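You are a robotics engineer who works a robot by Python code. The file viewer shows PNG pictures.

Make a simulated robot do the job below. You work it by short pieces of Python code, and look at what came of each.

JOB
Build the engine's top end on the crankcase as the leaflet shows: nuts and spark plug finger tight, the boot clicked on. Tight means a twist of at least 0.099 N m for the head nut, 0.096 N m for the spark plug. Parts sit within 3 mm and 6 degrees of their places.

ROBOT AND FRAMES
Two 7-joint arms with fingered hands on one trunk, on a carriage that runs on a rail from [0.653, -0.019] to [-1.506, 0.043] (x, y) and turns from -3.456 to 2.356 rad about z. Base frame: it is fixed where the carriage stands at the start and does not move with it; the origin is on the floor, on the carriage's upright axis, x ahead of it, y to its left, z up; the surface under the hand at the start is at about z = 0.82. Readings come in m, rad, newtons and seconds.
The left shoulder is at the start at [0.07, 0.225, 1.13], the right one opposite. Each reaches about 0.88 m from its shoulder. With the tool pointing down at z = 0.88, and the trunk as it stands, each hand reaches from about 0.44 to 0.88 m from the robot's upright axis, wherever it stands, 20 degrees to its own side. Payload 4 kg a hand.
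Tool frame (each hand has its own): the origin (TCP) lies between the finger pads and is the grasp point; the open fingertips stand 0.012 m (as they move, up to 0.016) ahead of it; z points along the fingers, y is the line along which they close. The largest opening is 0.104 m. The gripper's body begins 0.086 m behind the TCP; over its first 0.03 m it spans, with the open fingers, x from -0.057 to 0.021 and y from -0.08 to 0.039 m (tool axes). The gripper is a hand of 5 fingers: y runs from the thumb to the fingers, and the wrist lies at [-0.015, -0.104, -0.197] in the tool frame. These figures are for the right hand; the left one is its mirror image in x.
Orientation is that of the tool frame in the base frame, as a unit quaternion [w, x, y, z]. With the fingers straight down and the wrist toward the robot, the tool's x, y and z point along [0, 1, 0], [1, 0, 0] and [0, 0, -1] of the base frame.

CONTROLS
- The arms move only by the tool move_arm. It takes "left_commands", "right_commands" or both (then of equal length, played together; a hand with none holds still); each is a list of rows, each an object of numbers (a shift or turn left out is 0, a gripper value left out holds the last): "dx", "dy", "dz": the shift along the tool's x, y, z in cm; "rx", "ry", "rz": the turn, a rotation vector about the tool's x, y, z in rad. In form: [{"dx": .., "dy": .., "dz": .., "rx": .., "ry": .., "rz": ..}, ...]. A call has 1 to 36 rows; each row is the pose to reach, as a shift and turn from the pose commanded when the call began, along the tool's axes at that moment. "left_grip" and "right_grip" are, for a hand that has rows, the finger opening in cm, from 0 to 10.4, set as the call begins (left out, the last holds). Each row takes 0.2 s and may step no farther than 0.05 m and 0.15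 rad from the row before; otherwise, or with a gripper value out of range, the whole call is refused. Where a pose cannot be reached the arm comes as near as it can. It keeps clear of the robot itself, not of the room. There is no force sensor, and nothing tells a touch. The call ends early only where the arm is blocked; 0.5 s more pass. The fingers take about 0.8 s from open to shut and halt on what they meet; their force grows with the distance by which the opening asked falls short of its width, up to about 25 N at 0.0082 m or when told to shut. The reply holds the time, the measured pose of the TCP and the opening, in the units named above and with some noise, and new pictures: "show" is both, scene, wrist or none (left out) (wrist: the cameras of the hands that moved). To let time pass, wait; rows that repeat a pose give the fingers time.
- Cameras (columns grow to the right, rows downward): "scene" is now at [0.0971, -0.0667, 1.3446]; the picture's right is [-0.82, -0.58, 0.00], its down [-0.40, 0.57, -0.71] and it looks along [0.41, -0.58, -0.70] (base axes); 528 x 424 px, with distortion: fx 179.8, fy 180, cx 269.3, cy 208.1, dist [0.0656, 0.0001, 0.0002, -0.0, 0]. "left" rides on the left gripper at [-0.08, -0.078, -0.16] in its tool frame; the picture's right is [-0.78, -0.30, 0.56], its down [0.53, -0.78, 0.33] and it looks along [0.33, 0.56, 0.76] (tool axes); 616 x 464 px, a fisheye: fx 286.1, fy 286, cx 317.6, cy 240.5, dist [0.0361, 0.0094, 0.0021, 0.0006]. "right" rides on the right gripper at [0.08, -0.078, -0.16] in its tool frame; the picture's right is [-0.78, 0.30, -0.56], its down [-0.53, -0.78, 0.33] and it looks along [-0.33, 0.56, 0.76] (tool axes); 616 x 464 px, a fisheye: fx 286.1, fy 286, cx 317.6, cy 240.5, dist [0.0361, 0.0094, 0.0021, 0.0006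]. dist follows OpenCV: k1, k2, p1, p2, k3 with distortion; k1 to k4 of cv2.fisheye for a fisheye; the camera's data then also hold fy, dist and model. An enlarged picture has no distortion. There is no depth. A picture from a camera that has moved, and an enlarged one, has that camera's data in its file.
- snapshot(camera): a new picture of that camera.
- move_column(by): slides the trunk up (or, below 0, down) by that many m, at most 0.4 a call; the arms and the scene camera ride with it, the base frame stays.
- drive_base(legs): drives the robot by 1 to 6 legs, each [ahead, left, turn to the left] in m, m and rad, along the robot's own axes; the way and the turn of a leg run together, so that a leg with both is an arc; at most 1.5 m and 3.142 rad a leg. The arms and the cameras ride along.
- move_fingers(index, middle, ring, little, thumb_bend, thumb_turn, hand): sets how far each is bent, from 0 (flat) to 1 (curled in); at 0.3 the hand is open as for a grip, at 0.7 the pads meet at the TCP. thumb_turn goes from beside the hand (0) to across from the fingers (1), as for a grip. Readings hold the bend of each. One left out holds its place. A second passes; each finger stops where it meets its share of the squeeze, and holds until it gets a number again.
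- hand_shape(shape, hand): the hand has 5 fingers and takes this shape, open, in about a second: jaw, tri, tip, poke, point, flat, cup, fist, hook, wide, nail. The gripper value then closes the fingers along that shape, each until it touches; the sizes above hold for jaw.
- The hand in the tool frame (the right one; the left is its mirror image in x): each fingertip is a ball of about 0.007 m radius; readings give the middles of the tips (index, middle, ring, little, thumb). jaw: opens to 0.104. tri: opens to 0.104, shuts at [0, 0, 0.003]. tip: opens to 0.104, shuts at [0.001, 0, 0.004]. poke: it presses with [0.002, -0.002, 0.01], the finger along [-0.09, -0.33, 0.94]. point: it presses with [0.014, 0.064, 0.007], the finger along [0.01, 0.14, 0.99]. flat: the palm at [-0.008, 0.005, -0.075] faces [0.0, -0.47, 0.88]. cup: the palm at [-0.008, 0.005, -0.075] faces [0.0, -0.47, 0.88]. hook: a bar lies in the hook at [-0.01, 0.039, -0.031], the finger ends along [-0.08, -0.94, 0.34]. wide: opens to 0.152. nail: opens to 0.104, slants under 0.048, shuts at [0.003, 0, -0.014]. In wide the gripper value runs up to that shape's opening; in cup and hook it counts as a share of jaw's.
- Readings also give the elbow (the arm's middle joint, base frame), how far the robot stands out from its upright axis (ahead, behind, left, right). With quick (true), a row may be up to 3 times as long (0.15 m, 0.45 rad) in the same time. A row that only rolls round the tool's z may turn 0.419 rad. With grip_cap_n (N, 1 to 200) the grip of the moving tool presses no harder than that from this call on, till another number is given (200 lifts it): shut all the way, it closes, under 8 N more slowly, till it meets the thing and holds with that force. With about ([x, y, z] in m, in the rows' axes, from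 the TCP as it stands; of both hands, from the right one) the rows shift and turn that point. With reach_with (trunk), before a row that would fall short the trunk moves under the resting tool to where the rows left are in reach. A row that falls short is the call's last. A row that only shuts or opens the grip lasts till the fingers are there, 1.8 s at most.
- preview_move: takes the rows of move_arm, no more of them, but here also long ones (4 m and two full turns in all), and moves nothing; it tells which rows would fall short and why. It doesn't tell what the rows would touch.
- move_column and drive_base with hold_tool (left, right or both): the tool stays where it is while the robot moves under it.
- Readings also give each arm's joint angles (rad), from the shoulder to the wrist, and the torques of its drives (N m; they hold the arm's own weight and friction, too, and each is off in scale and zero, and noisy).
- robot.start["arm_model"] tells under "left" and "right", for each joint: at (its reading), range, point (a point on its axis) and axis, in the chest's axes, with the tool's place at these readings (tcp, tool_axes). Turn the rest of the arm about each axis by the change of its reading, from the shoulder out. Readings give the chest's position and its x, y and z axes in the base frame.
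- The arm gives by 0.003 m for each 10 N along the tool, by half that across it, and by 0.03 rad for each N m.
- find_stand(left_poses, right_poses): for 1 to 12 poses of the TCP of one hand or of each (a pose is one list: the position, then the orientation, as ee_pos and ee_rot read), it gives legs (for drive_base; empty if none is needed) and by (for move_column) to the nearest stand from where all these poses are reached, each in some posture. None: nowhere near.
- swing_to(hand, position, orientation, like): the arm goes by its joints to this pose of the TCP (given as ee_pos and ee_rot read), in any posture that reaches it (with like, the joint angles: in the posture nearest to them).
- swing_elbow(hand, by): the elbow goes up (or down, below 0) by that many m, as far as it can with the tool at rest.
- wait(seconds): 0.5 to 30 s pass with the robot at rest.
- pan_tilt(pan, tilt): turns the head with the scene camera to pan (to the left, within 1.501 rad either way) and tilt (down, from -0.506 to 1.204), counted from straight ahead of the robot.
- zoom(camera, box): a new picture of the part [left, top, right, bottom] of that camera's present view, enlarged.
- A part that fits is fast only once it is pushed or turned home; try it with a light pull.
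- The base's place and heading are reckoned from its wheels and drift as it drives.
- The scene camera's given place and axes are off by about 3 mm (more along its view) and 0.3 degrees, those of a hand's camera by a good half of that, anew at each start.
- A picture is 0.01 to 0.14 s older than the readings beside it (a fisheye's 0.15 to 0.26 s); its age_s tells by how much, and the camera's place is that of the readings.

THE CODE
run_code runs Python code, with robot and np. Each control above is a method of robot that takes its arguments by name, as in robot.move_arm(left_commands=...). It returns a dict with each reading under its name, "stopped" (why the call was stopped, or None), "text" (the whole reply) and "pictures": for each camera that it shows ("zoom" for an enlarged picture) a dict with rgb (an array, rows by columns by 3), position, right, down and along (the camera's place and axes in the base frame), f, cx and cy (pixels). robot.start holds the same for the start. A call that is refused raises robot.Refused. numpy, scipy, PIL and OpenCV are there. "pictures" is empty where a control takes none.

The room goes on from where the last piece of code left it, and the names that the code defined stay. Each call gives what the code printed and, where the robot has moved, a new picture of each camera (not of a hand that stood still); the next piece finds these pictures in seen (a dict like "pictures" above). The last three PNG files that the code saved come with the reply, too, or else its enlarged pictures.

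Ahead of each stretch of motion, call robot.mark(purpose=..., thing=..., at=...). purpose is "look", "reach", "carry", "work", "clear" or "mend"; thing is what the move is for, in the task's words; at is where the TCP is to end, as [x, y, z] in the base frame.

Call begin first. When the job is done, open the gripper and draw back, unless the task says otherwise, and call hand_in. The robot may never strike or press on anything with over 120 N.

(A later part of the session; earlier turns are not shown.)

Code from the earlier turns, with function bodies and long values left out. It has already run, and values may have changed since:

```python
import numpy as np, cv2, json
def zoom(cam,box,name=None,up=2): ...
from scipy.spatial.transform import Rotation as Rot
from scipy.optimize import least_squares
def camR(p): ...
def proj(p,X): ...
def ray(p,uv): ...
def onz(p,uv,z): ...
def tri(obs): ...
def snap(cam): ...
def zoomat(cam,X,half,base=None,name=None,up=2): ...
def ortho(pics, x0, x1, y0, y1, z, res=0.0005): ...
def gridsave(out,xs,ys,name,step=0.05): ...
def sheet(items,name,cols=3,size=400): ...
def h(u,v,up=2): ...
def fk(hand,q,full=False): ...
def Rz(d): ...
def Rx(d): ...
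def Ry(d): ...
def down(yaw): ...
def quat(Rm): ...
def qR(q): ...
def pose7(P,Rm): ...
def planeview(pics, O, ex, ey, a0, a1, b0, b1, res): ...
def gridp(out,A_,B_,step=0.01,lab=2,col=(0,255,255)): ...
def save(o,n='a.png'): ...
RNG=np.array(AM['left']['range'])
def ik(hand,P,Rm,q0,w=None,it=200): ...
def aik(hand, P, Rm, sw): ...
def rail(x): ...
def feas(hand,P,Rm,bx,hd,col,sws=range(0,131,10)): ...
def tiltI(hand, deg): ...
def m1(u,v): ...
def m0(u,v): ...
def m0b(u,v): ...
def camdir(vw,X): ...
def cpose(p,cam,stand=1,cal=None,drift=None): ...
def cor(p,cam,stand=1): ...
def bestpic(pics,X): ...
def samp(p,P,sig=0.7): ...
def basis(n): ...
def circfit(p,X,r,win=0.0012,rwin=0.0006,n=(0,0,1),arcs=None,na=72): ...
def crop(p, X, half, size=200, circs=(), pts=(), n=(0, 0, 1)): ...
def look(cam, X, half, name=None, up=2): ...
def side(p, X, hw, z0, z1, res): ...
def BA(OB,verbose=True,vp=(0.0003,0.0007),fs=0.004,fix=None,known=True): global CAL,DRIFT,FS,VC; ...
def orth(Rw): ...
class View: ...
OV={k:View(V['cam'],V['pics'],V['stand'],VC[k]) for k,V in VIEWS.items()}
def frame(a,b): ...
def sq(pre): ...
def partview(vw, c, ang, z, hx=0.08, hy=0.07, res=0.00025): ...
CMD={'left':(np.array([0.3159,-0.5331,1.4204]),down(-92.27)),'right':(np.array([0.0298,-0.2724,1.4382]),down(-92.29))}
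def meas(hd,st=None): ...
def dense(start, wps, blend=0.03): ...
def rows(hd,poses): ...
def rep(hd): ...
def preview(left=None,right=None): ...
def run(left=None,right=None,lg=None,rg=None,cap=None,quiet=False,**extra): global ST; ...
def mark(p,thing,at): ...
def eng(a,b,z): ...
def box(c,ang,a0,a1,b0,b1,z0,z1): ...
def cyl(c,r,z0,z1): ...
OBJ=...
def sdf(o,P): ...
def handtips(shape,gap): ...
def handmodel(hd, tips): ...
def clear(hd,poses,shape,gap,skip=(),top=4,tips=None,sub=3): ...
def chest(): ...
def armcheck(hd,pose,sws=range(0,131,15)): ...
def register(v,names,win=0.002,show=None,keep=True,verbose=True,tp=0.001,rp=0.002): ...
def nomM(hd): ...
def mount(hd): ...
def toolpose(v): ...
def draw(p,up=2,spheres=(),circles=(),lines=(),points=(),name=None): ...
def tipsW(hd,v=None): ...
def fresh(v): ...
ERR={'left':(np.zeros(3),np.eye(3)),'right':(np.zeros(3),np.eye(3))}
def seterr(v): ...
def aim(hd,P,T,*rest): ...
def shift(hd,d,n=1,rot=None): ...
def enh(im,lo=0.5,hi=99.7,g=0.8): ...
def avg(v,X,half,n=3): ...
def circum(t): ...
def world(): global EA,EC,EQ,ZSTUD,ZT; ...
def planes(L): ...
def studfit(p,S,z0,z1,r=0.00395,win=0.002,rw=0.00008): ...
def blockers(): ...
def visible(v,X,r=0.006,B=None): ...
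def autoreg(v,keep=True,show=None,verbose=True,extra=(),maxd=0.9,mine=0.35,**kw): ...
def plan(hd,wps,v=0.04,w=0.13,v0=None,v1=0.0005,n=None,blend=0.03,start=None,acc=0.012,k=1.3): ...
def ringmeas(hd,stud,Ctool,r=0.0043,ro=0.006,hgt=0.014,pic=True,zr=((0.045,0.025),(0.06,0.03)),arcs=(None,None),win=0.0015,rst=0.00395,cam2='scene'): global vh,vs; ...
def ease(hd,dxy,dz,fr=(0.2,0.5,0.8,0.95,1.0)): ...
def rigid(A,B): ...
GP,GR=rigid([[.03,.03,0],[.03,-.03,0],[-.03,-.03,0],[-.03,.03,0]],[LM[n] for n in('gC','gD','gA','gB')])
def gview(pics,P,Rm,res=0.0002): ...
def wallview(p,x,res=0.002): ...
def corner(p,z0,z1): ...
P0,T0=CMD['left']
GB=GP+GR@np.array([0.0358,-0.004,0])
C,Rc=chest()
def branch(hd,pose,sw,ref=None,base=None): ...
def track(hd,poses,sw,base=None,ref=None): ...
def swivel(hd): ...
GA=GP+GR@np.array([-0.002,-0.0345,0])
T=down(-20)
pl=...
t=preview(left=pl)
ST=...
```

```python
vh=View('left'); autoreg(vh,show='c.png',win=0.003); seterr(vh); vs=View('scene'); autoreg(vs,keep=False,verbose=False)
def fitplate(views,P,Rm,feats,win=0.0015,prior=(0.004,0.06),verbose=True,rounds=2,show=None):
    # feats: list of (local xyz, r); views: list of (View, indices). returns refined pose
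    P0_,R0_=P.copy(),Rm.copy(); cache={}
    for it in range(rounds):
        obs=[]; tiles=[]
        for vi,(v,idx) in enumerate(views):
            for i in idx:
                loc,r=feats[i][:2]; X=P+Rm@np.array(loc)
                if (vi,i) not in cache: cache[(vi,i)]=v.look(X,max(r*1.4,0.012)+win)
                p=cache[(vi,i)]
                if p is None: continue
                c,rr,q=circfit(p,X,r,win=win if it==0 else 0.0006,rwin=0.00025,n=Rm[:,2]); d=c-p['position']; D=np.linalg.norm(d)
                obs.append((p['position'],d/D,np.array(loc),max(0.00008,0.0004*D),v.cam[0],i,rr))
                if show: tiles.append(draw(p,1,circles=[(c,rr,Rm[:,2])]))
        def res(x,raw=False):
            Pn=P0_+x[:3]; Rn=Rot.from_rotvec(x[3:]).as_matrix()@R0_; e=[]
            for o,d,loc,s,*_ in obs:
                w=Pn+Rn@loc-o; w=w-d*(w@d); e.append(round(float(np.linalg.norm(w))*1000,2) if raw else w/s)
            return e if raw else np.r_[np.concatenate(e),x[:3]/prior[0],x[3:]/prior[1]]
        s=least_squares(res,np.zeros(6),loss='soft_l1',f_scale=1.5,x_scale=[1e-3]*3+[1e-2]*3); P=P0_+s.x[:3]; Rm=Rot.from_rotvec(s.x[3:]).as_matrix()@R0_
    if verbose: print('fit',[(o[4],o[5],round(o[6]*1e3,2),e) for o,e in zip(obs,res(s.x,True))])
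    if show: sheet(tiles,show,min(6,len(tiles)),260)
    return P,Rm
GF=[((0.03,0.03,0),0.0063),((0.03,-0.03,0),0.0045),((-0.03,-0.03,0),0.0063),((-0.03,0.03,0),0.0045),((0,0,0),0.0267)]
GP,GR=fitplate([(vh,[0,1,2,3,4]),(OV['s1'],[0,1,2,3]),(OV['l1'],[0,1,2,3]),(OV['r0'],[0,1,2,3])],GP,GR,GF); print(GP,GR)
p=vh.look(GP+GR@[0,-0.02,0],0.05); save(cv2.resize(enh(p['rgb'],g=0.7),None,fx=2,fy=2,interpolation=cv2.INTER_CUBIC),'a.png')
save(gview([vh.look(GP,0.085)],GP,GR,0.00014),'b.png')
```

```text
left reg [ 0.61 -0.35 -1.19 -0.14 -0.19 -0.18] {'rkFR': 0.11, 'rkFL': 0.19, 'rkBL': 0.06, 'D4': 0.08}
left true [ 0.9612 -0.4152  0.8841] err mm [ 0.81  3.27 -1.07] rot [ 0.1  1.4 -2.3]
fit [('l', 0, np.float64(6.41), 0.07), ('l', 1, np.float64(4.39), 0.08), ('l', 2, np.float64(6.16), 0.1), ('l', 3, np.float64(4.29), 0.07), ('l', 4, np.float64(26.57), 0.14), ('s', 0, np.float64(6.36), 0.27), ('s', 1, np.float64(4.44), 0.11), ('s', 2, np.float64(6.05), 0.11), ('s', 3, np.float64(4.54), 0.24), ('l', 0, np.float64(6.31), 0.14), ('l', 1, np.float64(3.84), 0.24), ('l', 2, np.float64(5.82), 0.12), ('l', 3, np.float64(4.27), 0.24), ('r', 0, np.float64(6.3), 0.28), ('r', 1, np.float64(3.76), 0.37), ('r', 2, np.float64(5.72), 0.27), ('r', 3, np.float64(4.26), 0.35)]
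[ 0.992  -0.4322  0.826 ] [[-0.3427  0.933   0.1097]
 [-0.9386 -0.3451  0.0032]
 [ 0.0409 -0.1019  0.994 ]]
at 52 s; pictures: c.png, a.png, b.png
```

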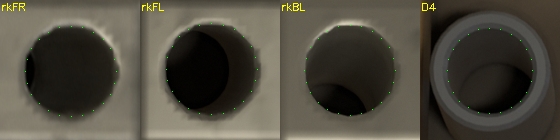

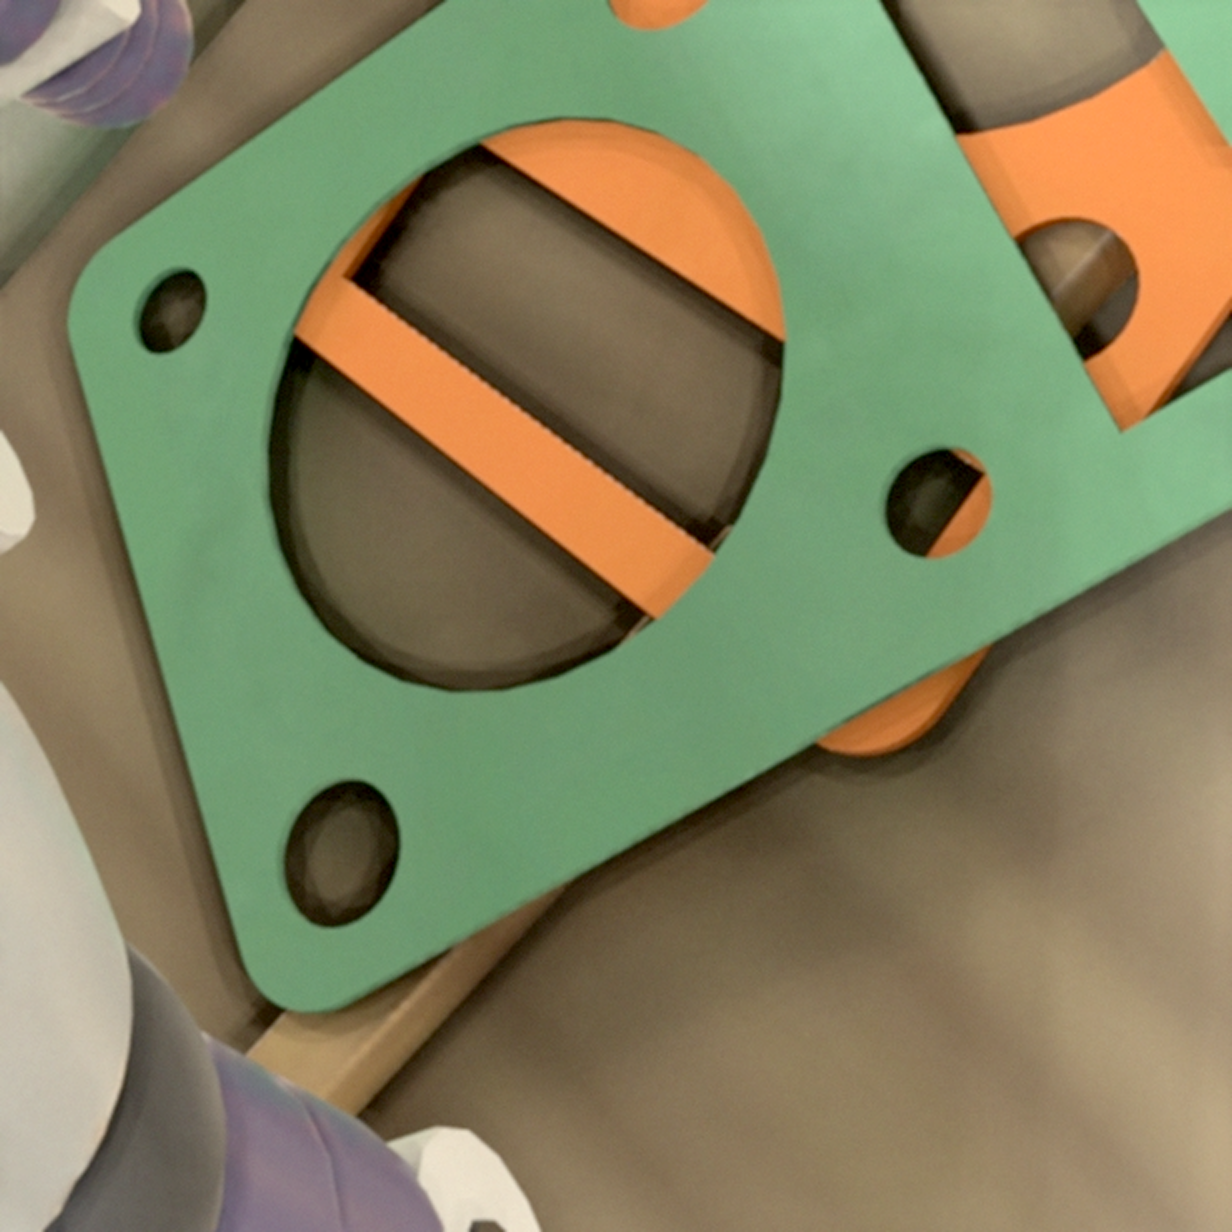

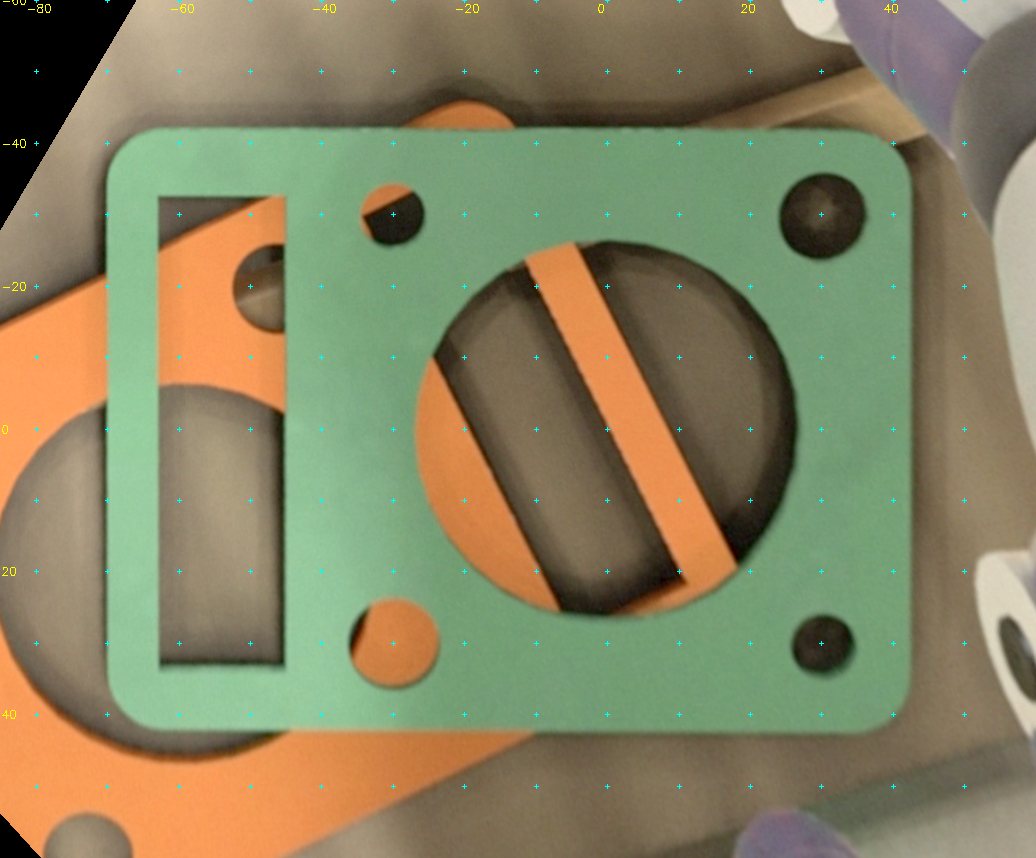

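```python
GA=GP+GR@np.array([-0.001,-0.0345,0]); T=down(-20.3); print(GA)
run(left=plan('left',[(GA+[0,-0.0015,0.018],T)],v=0.012),lg=2.6); print(ST['left_fingertips'],ST['left_bend'])
vh=View('left'); autoreg(vh,win=0.003); P,T=seterr(vh)
tp=tipsW('left',vh); p=vh.look(P+T@[0,0,0.0],0.035); im=draw(p,2,[(tp[0],0.007),(tp[4],0.008)],points=[P,GA]); save(enh(im,g=1),'a.png')
vs=View('scene'); autoreg(vs,keep=False,verbose=False); vs.look(P,0.05,'b.png');
```

```text
[ 0.9602 -0.4194  0.8295]
t 54.0
left at [ 0.9597 -0.4202  0.8481] err mm [-0.5  0.7  0.6] rot mrad [-2.8  0.5  3.3] gap 0.0293 q [0.646, 1.395, -1.443, 1.693, 0.494, -1.045, 2.143] elbow [0.9504, -0.1538, 1.2655] chest z 1.3298
  > left joints allow a turn about the tool's z of: [6.283, -1.92]
[[-0.0024, 0.0214, -0.0145], [0.0091, -0.0044, -0.047], [0.0252, -0.0066, -0.0543], [0.036, -0.0078, -0.0613], [-0.0018, -0.0227, -0.0158]] [0.71, 0.93, 0.95, 0.96, 0.5, 1.0]
left reg [ 1.23  2.01 -0.61  0.17 -0.14 -0.42] {'rkFL': 0.12, 'rkBL': 0.02, 'D4': 0.07}
left true [ 0.9614 -0.4177  0.8473] err mm [ 1.19  3.16 -0.18] rot [-0.8  1.1  2.1]
at 54 s; pictures: scene, left, a.png, b.png
```

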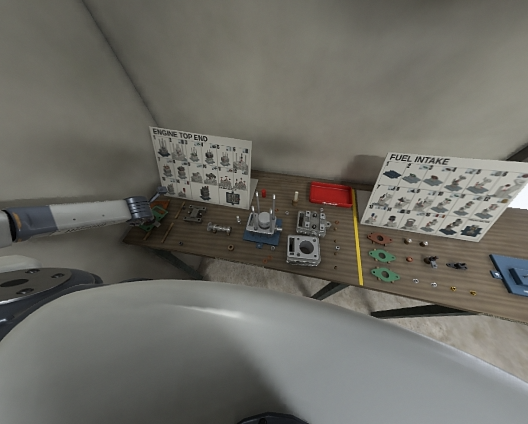

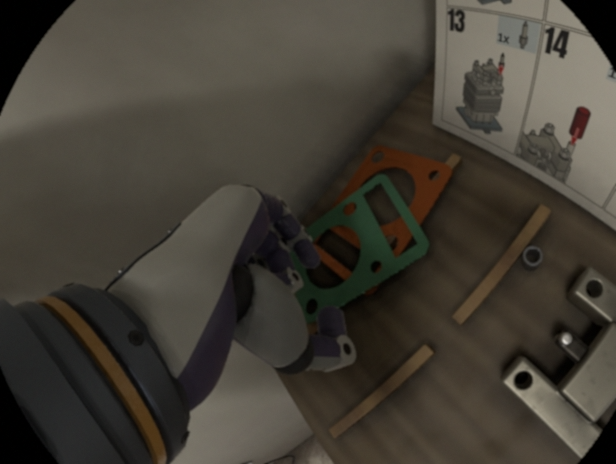

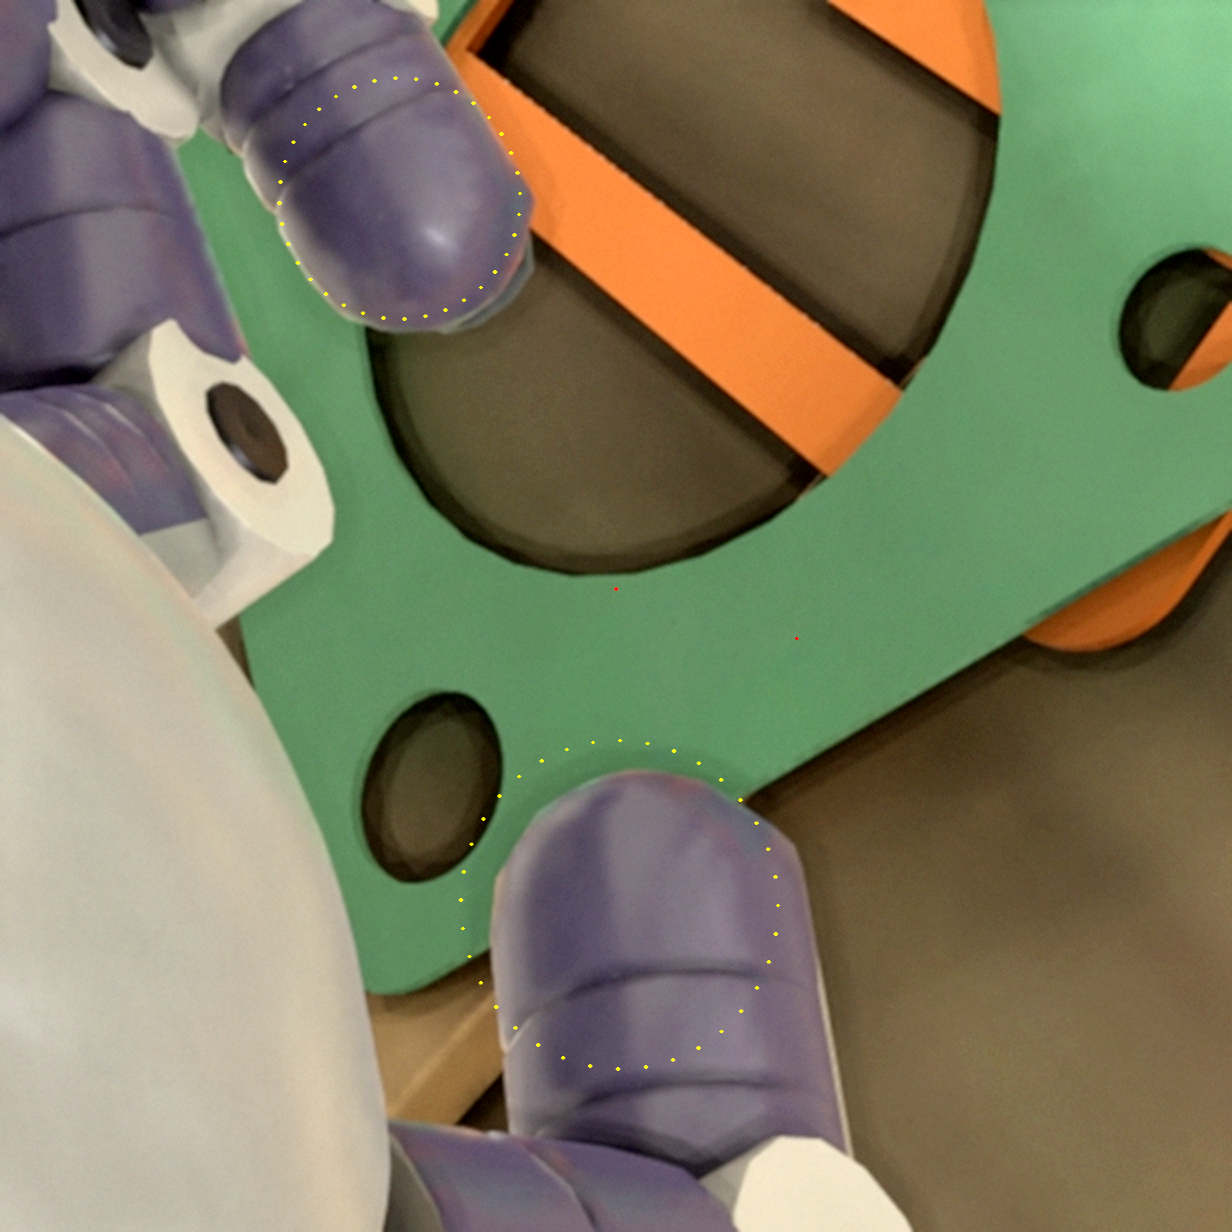

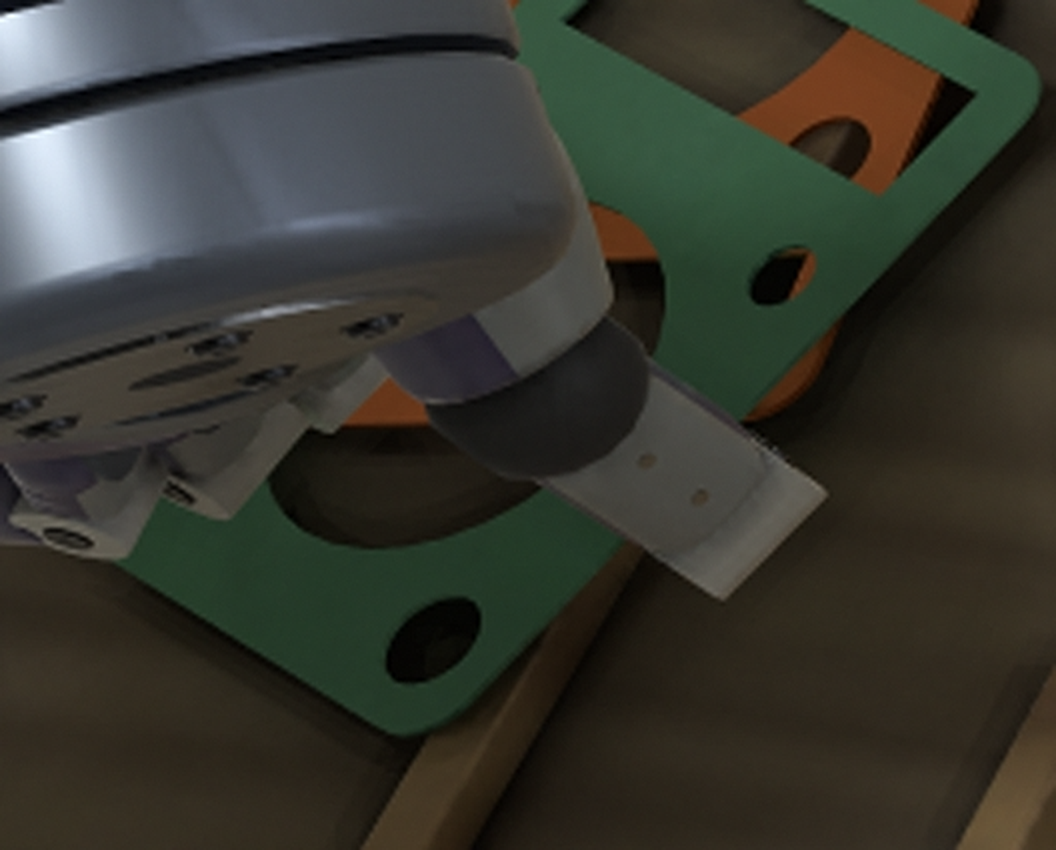

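```python
T=down(-20.3); Wb=GP+GR@np.array([-0.0055,-0.0343,-0.0003]); G=Wb+[0,0,0.004]-T@np.array([-0.0018,-0.0005,-0.015]); print(Wb,G)
ERR['left']=(np.array([0.0008,0.0029,0.0]),np.eye(3))
run(left=plan('left',[aim('left',G+[0,0,0.014],T,0.006),aim('left',G,T)],v=0.008)); print(ST['left_fingertips'],ST['left_bend'])
vh=View('left'); autoreg(vh,win=0.003)
def rel_plate(v,Pp,Rp,feats,idx):
    # where the plate is in the tool frame, from this hand's picture alone
    Pn,Rn=fitplate([(v,idx)],Pp,Rp,feats,win=0.0025,prior=(0.004,0.02)); P,T=toolpose(v); return Pn,Rn,T.T@(Pn-P),T.T@Rn
P,T=seterr(vh); Pn,Rn,_,_=rel_plate(vh,GP,GR,GF,[0,1,4]); print('plate moved',(Pn-GP)*1000)
tp=tipsW('left',vh); print('tips in plate',(tp[[0,4]]-Pn)@Rn*1000)
p=vh.look(P+T@[0,0,-0.012],0.028); im=draw(p,2,[(tp[0],0.007),(tp[4],0.008)],points=[Wb]); save(enh(im,g=1),'a.png')
```

```text
[ 0.9619 -0.4153  0.829 ] [ 0.963  -0.4137  0.818 ]
t 55.5
left at [ 0.9633 -0.4142  0.8194] err mm [1.1 2.4 1.4] rot mrad [-1.6 -1.1  3.3] gap 0.0268 q [0.606, 1.34, -1.456, 1.618, 0.452, -1.004, 2.187] elbow [0.9457, -0.161, 1.252] chest z 1.3298
  > left joints allow a turn about the tool's z of: [1.047, -1.92]
[[-0.0017, 0.0199, -0.0147], [0.0091, -0.0044, -0.047], [0.0252, -0.0066, -0.0543], [0.0357, -0.0081, -0.0604], [-0.0014, -0.0216, -0.0153]] [0.71, 0.93, 0.95, 0.96, 0.5, 1.0]
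left reg [ 2.42  0.61 -0.47  0.02 -0.18 -0.37] {'rkFL': 0.1, 'D4': 0.08}
left true [ 0.964  -0.414   0.8187] err mm [1.8  2.68 0.71] rot [-3.2 -0.4  2.7]
fit [('l', 0, np.float64(6.38), 0.01), ('l', 1, np.float64(4.62), 0.01), ('l', 4, np.float64(26.83), 0.01)]
plate moved [-0.0811 -0.1386  1.2118]
tips in plate [[ -5.7958 -13.3599   4.9684]
 [ -6.2573 -54.6513   0.7846]]
at 56 s; pictures: scene, left, a.png
```

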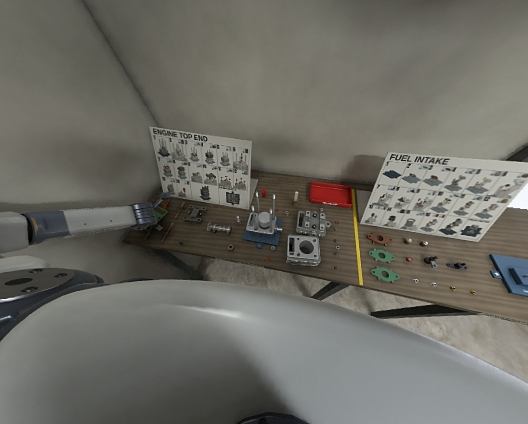

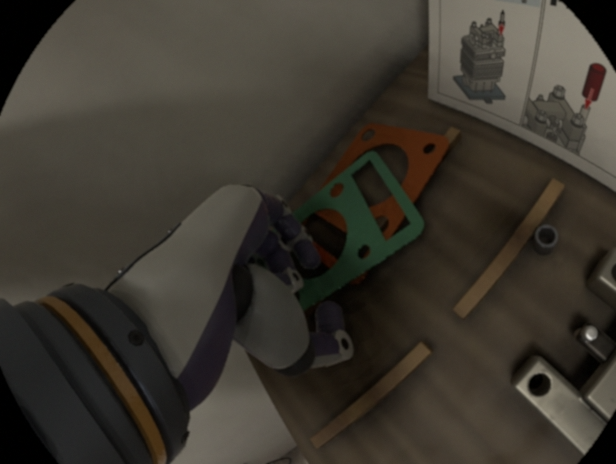

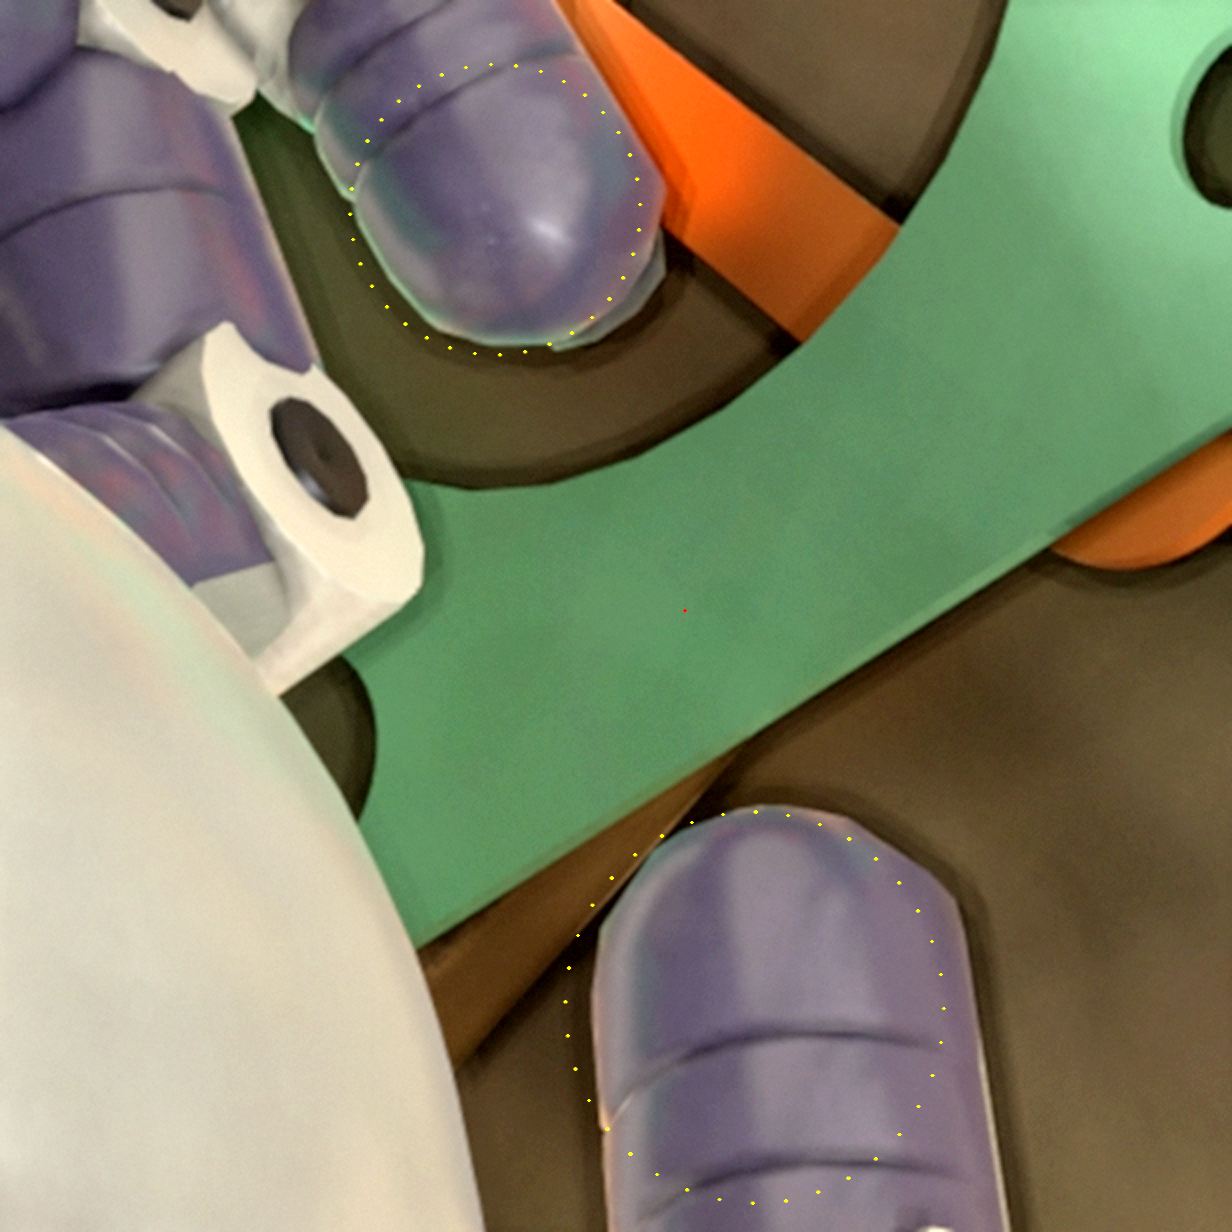

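```python
run(left=[CMD['left']]*2,lg=0,cap=5); print(ST['left_fingertips'],ST['left_bend'])
vh=View('left'); autoreg(vh,win=0.003,keep=False); P,T=seterr(vh); Pn,Rn,_,_=rel_plate(vh,GP,GR,GF,[0,1,4]); print('plate moved',(Pn-GP)*1000,Rot.from_matrix(Rn@GR.T).as_rotvec()*57.3)
tp=tipsW('left',vh); print('tips in plate',(tp[[0,4]]-Pn)@Rn*1000)
p=vh.look(P+T@[0,0,-0.012],0.028); im=draw(p,2,[(tp[0],0.007),(tp[4],0.008)],points=[Wb]); save(enh(im,g=1),'a.png')
```

```text
t 57.3
left at [ 0.9624 -0.415   0.8178] err mm [ 0.2  1.6 -0.2] rot mrad [0.  0.  3.3] gap 0.01 q [0.606, 1.34, -1.456, 1.616, 0.456, -1.002, 2.183] elbow [0.9457, -0.161, 1.252] chest z 1.3298
  > left joints allow a turn about the tool's z of: [1.047, -1.92]
[[-0.003, 0.0121, -0.0128], [0.0077, -0.0028, -0.0539], [0.0248, -0.0073, -0.0623], [0.0362, -0.0073, -0.0689], [-0.0029, -0.014, -0.0147]] [0.74, 0.98, 1.0, 1.0, 0.5, 1.0]
left reg [ 0.48  0.09 -1.46 -0.04 -0.05 -0.56] {'rkFL': 0.14, 'D4': 0.13}
left true [ 0.9642 -0.4136  0.8177] err mm [ 2.    3.04 -0.26] rot [-1.2  1.3  4.4]
fit [('l', 0, np.float64(6.01), 0.01), ('l', 1, np.float64(4.3), 0.02), ('l', 4, np.float64(26.45), 0.02)]
plate moved [-0.2065  0.1385  2.2133] [2.2157 0.5872 2.7853]
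tips in plate [[ -5.9033 -20.0803  -0.1547]
 [ -7.2702 -46.1809  -1.4674]]
at 57 s; pictures: scene, left, a.png
```

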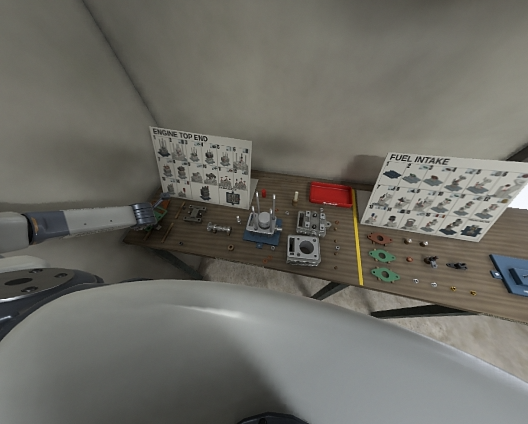

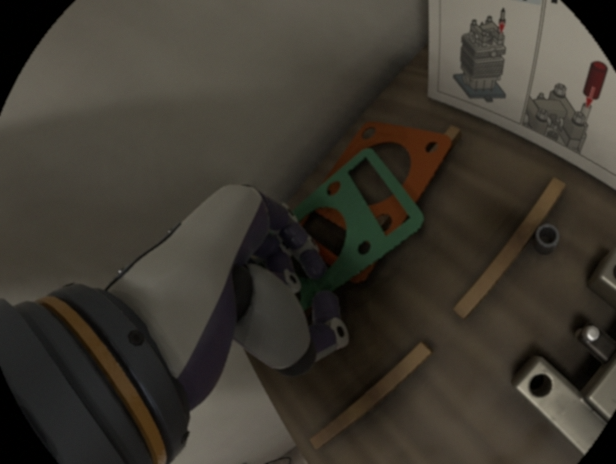

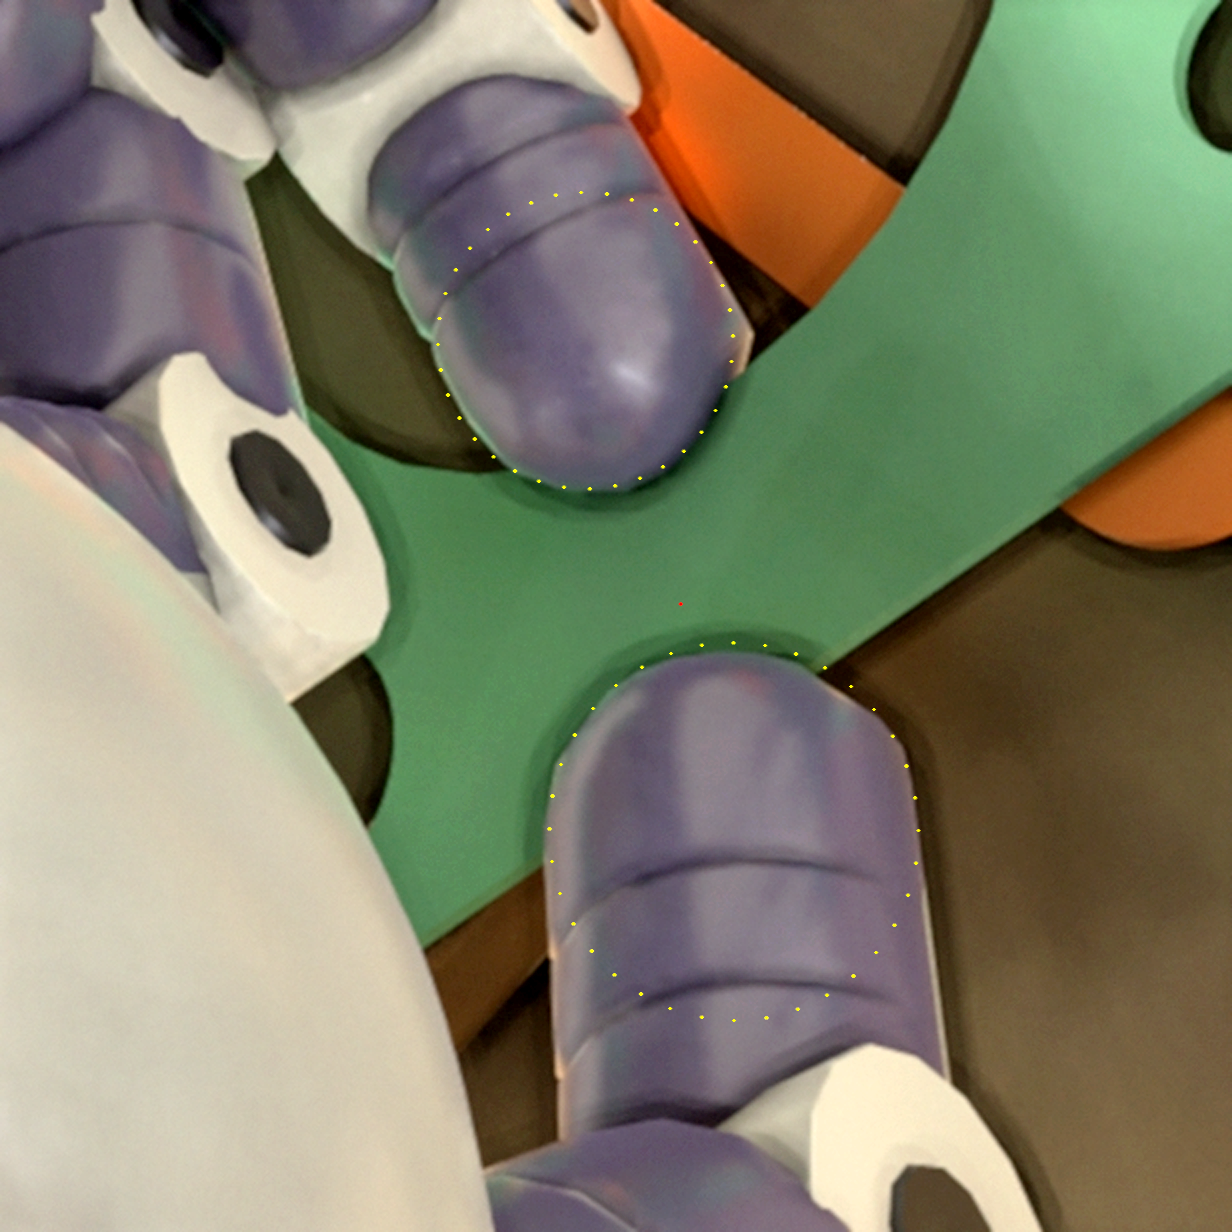

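```python
mark('carry','base gasket',eng(-0.006,-0.034,1.02))
P0,T0=CMD['left']
run(left=plan('left',[(P0+[-0.004,0,0.04],T0)],v=0.008,v0=0.003)); print(ST['left_fingertips'])
vh=View('left'); autoreg(vh,win=0.003,keep=False); P,T=seterr(vh)
vs=View('scene'); autoreg(vs,keep=False,verbose=False)
a=vh.look(P+T@[-0.01,0.03,-0.012],0.08); b=vs.look(P+T@[0,0.03,-0.012],0.08); sheet([enh(a['rgb']),enh(b['rgb'])],'a.png',2,800)
```

```text
t 58.9
left at [ 0.9573 -0.415   0.8592] err mm [-0.9  1.6  1.2] rot mrad [0.  0.  3.3] gap 0.0077 q [0.634, 1.421, -1.421, 1.735, 0.497, -1.065, 2.143] elbow [0.9521, -0.1474, 1.2739] chest z 1.3298
  > left joints allow a turn about the tool's z of: [6.283, -1.745]
[[-0.0024, 0.0106, -0.0136], [0.007, -0.0042, -0.0532], [0.0244, -0.0061, -0.062], [0.0364, -0.0073, -0.0671], [-0.0024, -0.0124, -0.0152]]
left reg [ 1.31  0.77 -1.75  0.03 -0.29 -0.33] {'rkFR': 0.09, 'rkFL': 0.18, 'rkBL': 0.05, 'D4': 0.09}
left true [ 0.9585 -0.4134  0.8566] err mm [ 0.37  3.2  -1.44] rot [-1.   1.3  3.8]
at 59 s; pictures: scene, left, a.png
```

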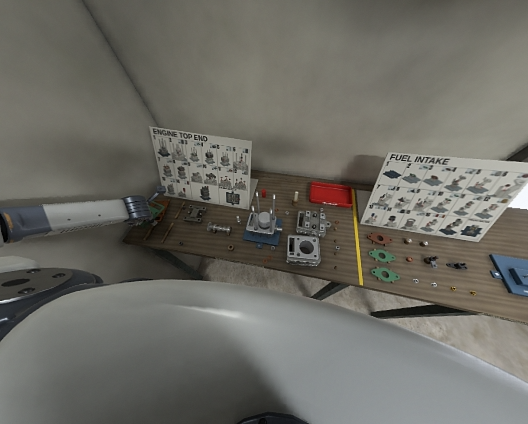

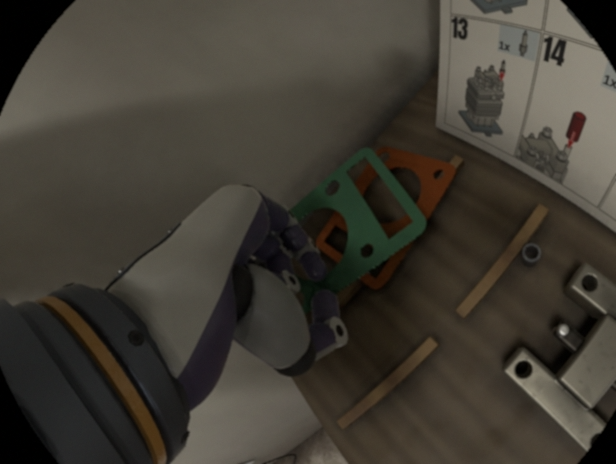

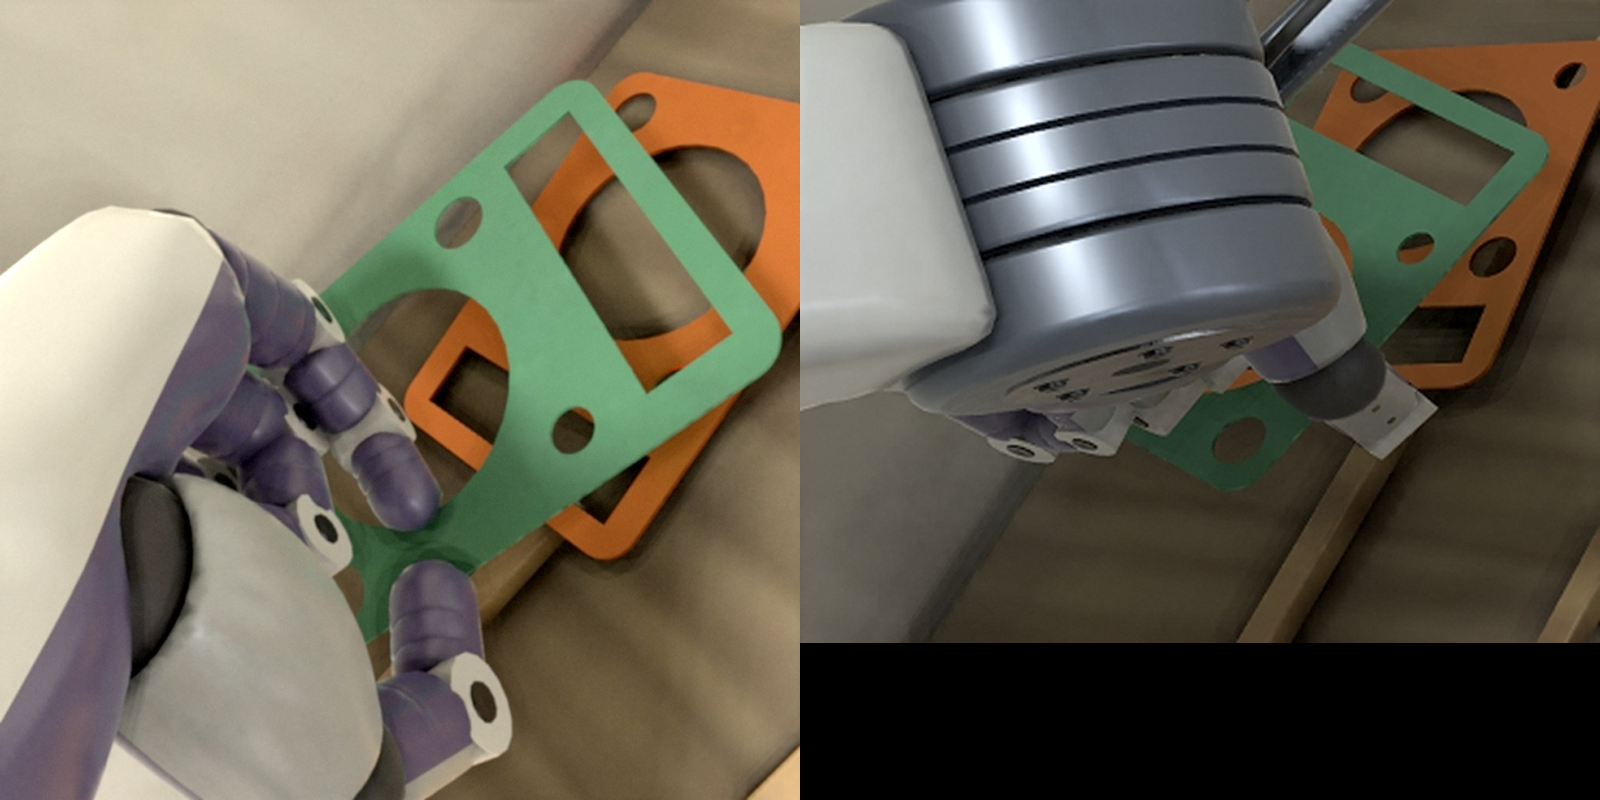

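```python
def e_circle(c,r,n=24,a0=0,a1=360):
    th=np.radians(np.linspace(a0,a1,n,endpoint=False)+(a1-a0)/n/2); return [(np.array(c)+r*np.array([np.cos(t),np.sin(t),0]),np.array([-np.sin(t),np.cos(t),0])) for t in th]
def e_line(a,b,step=0.003):
    a=np.array(a,float); b=np.array(b,float); Ln=np.linalg.norm(b-a); n=max(2,int(Ln/step)); return [(a+(b-a)*t,(b-a)/Ln) for t in (np.arange(n)+.5)/n]
def e_rect(a0,a1,b0,b1,z,cr=0.001,step=0.003):
    return e_line([a0+cr,b0,z],[a1-cr,b0,z],step)+e_line([a1,b0+cr,z],[a1,b1-cr,z],step)+e_line([a1-cr,b1,z],[a0+cr,b1,z],step)+e_line([a0,b1-cr,z],[a0,b0+cr,z],step)
GE=sum([e_circle(f[0],f[1],20 if f[1]<.01 else 48) for f in GF],[])+e_rect(0.045,0.0628,-0.0327,0.0327,0)+e_rect(-0.0422,0.07,-0.0422,0.0422,0,0.008)
def unocc(v,X,B,margin=0.0015):
    C,Rr=B; k=np.linalg.norm(C-v.o,axis=1)>0.062; C=C[k]; Rr=Rr[k]
    d=X-v.o; D=np.linalg.norm(d,axis=1); d=d/D[:,None]; t=d@(C-v.o).T; dist=np.sqrt(np.maximum(((C-v.o)**2).sum(1)[None]-t*t,0))
    return ~np.any((t>0)&(t<D[:,None])&(dist<Rr+margin),axis=1)
def edgefit(views,P,Rm,E,wins=(0.003,0.0015,0.0008,0.0005),prior=(0.005,0.08),show=None,half=None,occ=True,size=800,tile=0.035,free=None,verbose=True):
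    X0=np.array([e[0] for e in E]); T0=np.array([e[1] for e in E]); P0_,R0_=P.copy(),Rm.copy(); B=blockers() if occ else None
    cen=X0.mean(0); pics=[]
    for v in views:
        Xw=P+X0@Rm.T
        if not v.live: pics.append(v.pics()); continue
        cs=[]
        for x in Xw:
            if v.sees(x) and (not cs or min(np.linalg.norm(x-c) for c in cs)>tile*(1 if v.cam!='scene' else 1.5)): cs.append(x)
        pics.append([v.look(c,tile*(1.3 if v.cam!='scene' else 1.8)) for c in cs])
    x=np.zeros(6)
    def pose(x):
        Rn=Rot.from_rotvec(x[3:]).as_matrix()@R0_; return P0_+R0_@cen+x[:3]-Rn@cen,Rn
    for wn in wins:
        P,Rm=pose(x); Xw=P+X0@Rm.T; Tw=T0@Rm.T; cons=[]
        for vi,(v,ps) in enumerate(zip(views,pics)):
            if not ps: continue
            ok=unocc(v,Xw,B) if (occ and v.live) else np.ones(len(Xw),bool)
            dd=np.array([np.abs(proj(p,Xw)/np.array(p['rgb'].shape[1::-1])-.5).max(1) for p in ps]); bi=dd.argmin(0); ok&=dd.min(0)<.48
            for j,p in enumerate(ps):
                I=np.where(ok&(bi==j))[0]
                if not len(I): continue
                d=Xw[I]-v.o; D=np.linalg.norm(d,axis=1); d/=D[:,None]; nn=np.cross(d,Tw[I]); nn/=np.linalg.norm(nn,axis=1)[:,None]
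                ss=np.linspace(-wn*1.3,wn*1.3,61); Im=np.mean([samp(p,Xw[I][:,None]+ss[None,:,None]*nn[:,None]+o*Tw[I][:,None],1.0) for o in(-0.0004,0,0.0004)],0)
                G=np.linalg.norm(np.gradient(Im,axis=1),axis=-1)/np.sqrt(Im.mean(-1)+30)/(ss[1]-ss[0])*D[:,None]/1500; Gw=G*np.exp(-(ss/wn)**2/2)
                k=np.clip(Gw.argmax(1),1,59); r_=np.arange(len(I)); y0,y1,y2=G[r_,k-1],G[r_,k],G[r_,k+1]; off=np.clip(.5*(y0-y2)/np.minimum(y0-2*y1+y2,-1e-9),-1,1)
                Y=Xw[I]+(ss[k]+off*(ss[1]-ss[0]))[:,None]*nn; m=np.cross(Y-v.o,Tw[I]); m/=np.linalg.norm(m,axis=1)[:,None]
                for a in range(len(I)):
                    if y1[a]>0.25: cons.append((I[a],m[a],m[a]@v.o,max(0.00008,0.0004*D[a])/min(1,y1[a]/1.0)**.5,vi,Y[a]))
        ii=np.array([c[0] for c in cons]); M=np.array([c[1] for c in cons]); o_=np.array([c[2] for c in cons]); sg=np.array([c[3] for c in cons]); vi_=np.array([c[4] for c in cons])
        pr=np.r_[np.broadcast_to(prior[0],3),np.broadcast_to(prior[1],3)]
        def res(x,raw=False):
            Pn,Rn=pose(x); e=((Pn+X0[ii]@Rn.T)*M).sum(1)-o_
            return e if raw else np.r_[e/sg,x/pr]
        s=least_squares(res,x,loss='cauchy',f_scale=max(1.5,wn/0.0005),x_scale=[1e-3]*3+[1e-2]*3); x=s.x
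    P,Rm=pose(x); e=abs(res(x,True))
    if verbose: print('edges',[(v.cam,int((vi_==k).sum()),round(float(np.median(e[vi_==k]))*1000,3) if (vi_==k).any() else None) for k,v in enumerate(views)])
    if show:
        ims=[]
        for v in views:
            p=v.look(P+Rm@cen,half or np.linalg.norm(X0-cen,axis=1).max()*1.05); im=draw(p,2)
            for u,w in (proj(p,P+X0@Rm.T)+.5)*2-.5: cv2.circle(im,(int(round(u*4)),int(round(w*4))),7,(255,0,255),-1,cv2.LINE_AA,2)
            ims.append(im)
        sheet(ims,show,len(ims),size)
    return P,Rm
def pnp(obs,P,Rm,prior=(0.02,0.3)):
    def res(x):
        Rn=Rot.from_rotvec(x[3:]).as_matrix()@Rm; return np.r_[np.concatenate([proj(p,P+x[:3]+Rn@np.array(l))-np.array(uv) for p,uv,l in obs]),x[:3]/prior[0],x[3:]/prior[1]]
    s=least_squares(res,np.zeros(6),x_scale=[1e-3]*3+[1e-2]*3); print('pnp px',np.round(np.abs(s.fun[:-6]).max(),1)); return P+s.x[:3],Rot.from_rotvec(s.x[3:]).as_matrix()@Rm
k=616/800; k2=528/800
ob=[(a,(459*k,222*k),(.03,.03,0)),(a,(573*k,430*k),(.03,-.03,0)),(a,(505*k,167*k),(.045,.0327,0)),(a,(571*k,112*k),(.0628,.0327,0)),(a,(732*k,335*k),(.0628,-.0327,0)),(a,(646*k,396*k),(.045,-.0327,0)),(b,(440*k2,440*k2),(-.03,-.03,0)),(b,(615*k2,247*k2),(.03,-.03,0))]
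Pn,Rn=pnp(ob,GP+[0,0,0.04],GR)
Pn,Rn=edgefit([vh,vs],Pn,Rn,GE,wins=(0.0015,0.0008,0.0005),show='a.png')
def intool(v,Pn,Rn):
    P,T=toolpose(v); h=(T.T@(Pn-P),T.T@Rn); print('part in tool',np.round(h[0]*1000,2),'tilt deg',np.round(np.degrees(Rn[:2,2]),2),'yaw',round(np.degrees(np.arctan2(Rn[1,0],Rn[0,0])),2)); return h
HG=intool(vh,Pn,Rn); print('tips in plate',(tipsW('left',vh)[[0,4]]-Pn)@Rn*1000)
```

```text
pnp px 1.2
edges [('left', 184, 0.063), ('scene', 54, 0.124)]
part in tool [-7.8  32.62 -8.41] tilt deg [1.43 1.96] yaw -107.54
tips in plate [[ -6.168  -21.8229   5.1654]
 [ -7.1248 -44.819    6.5159]]
at 59 s; pictures: a.png
```

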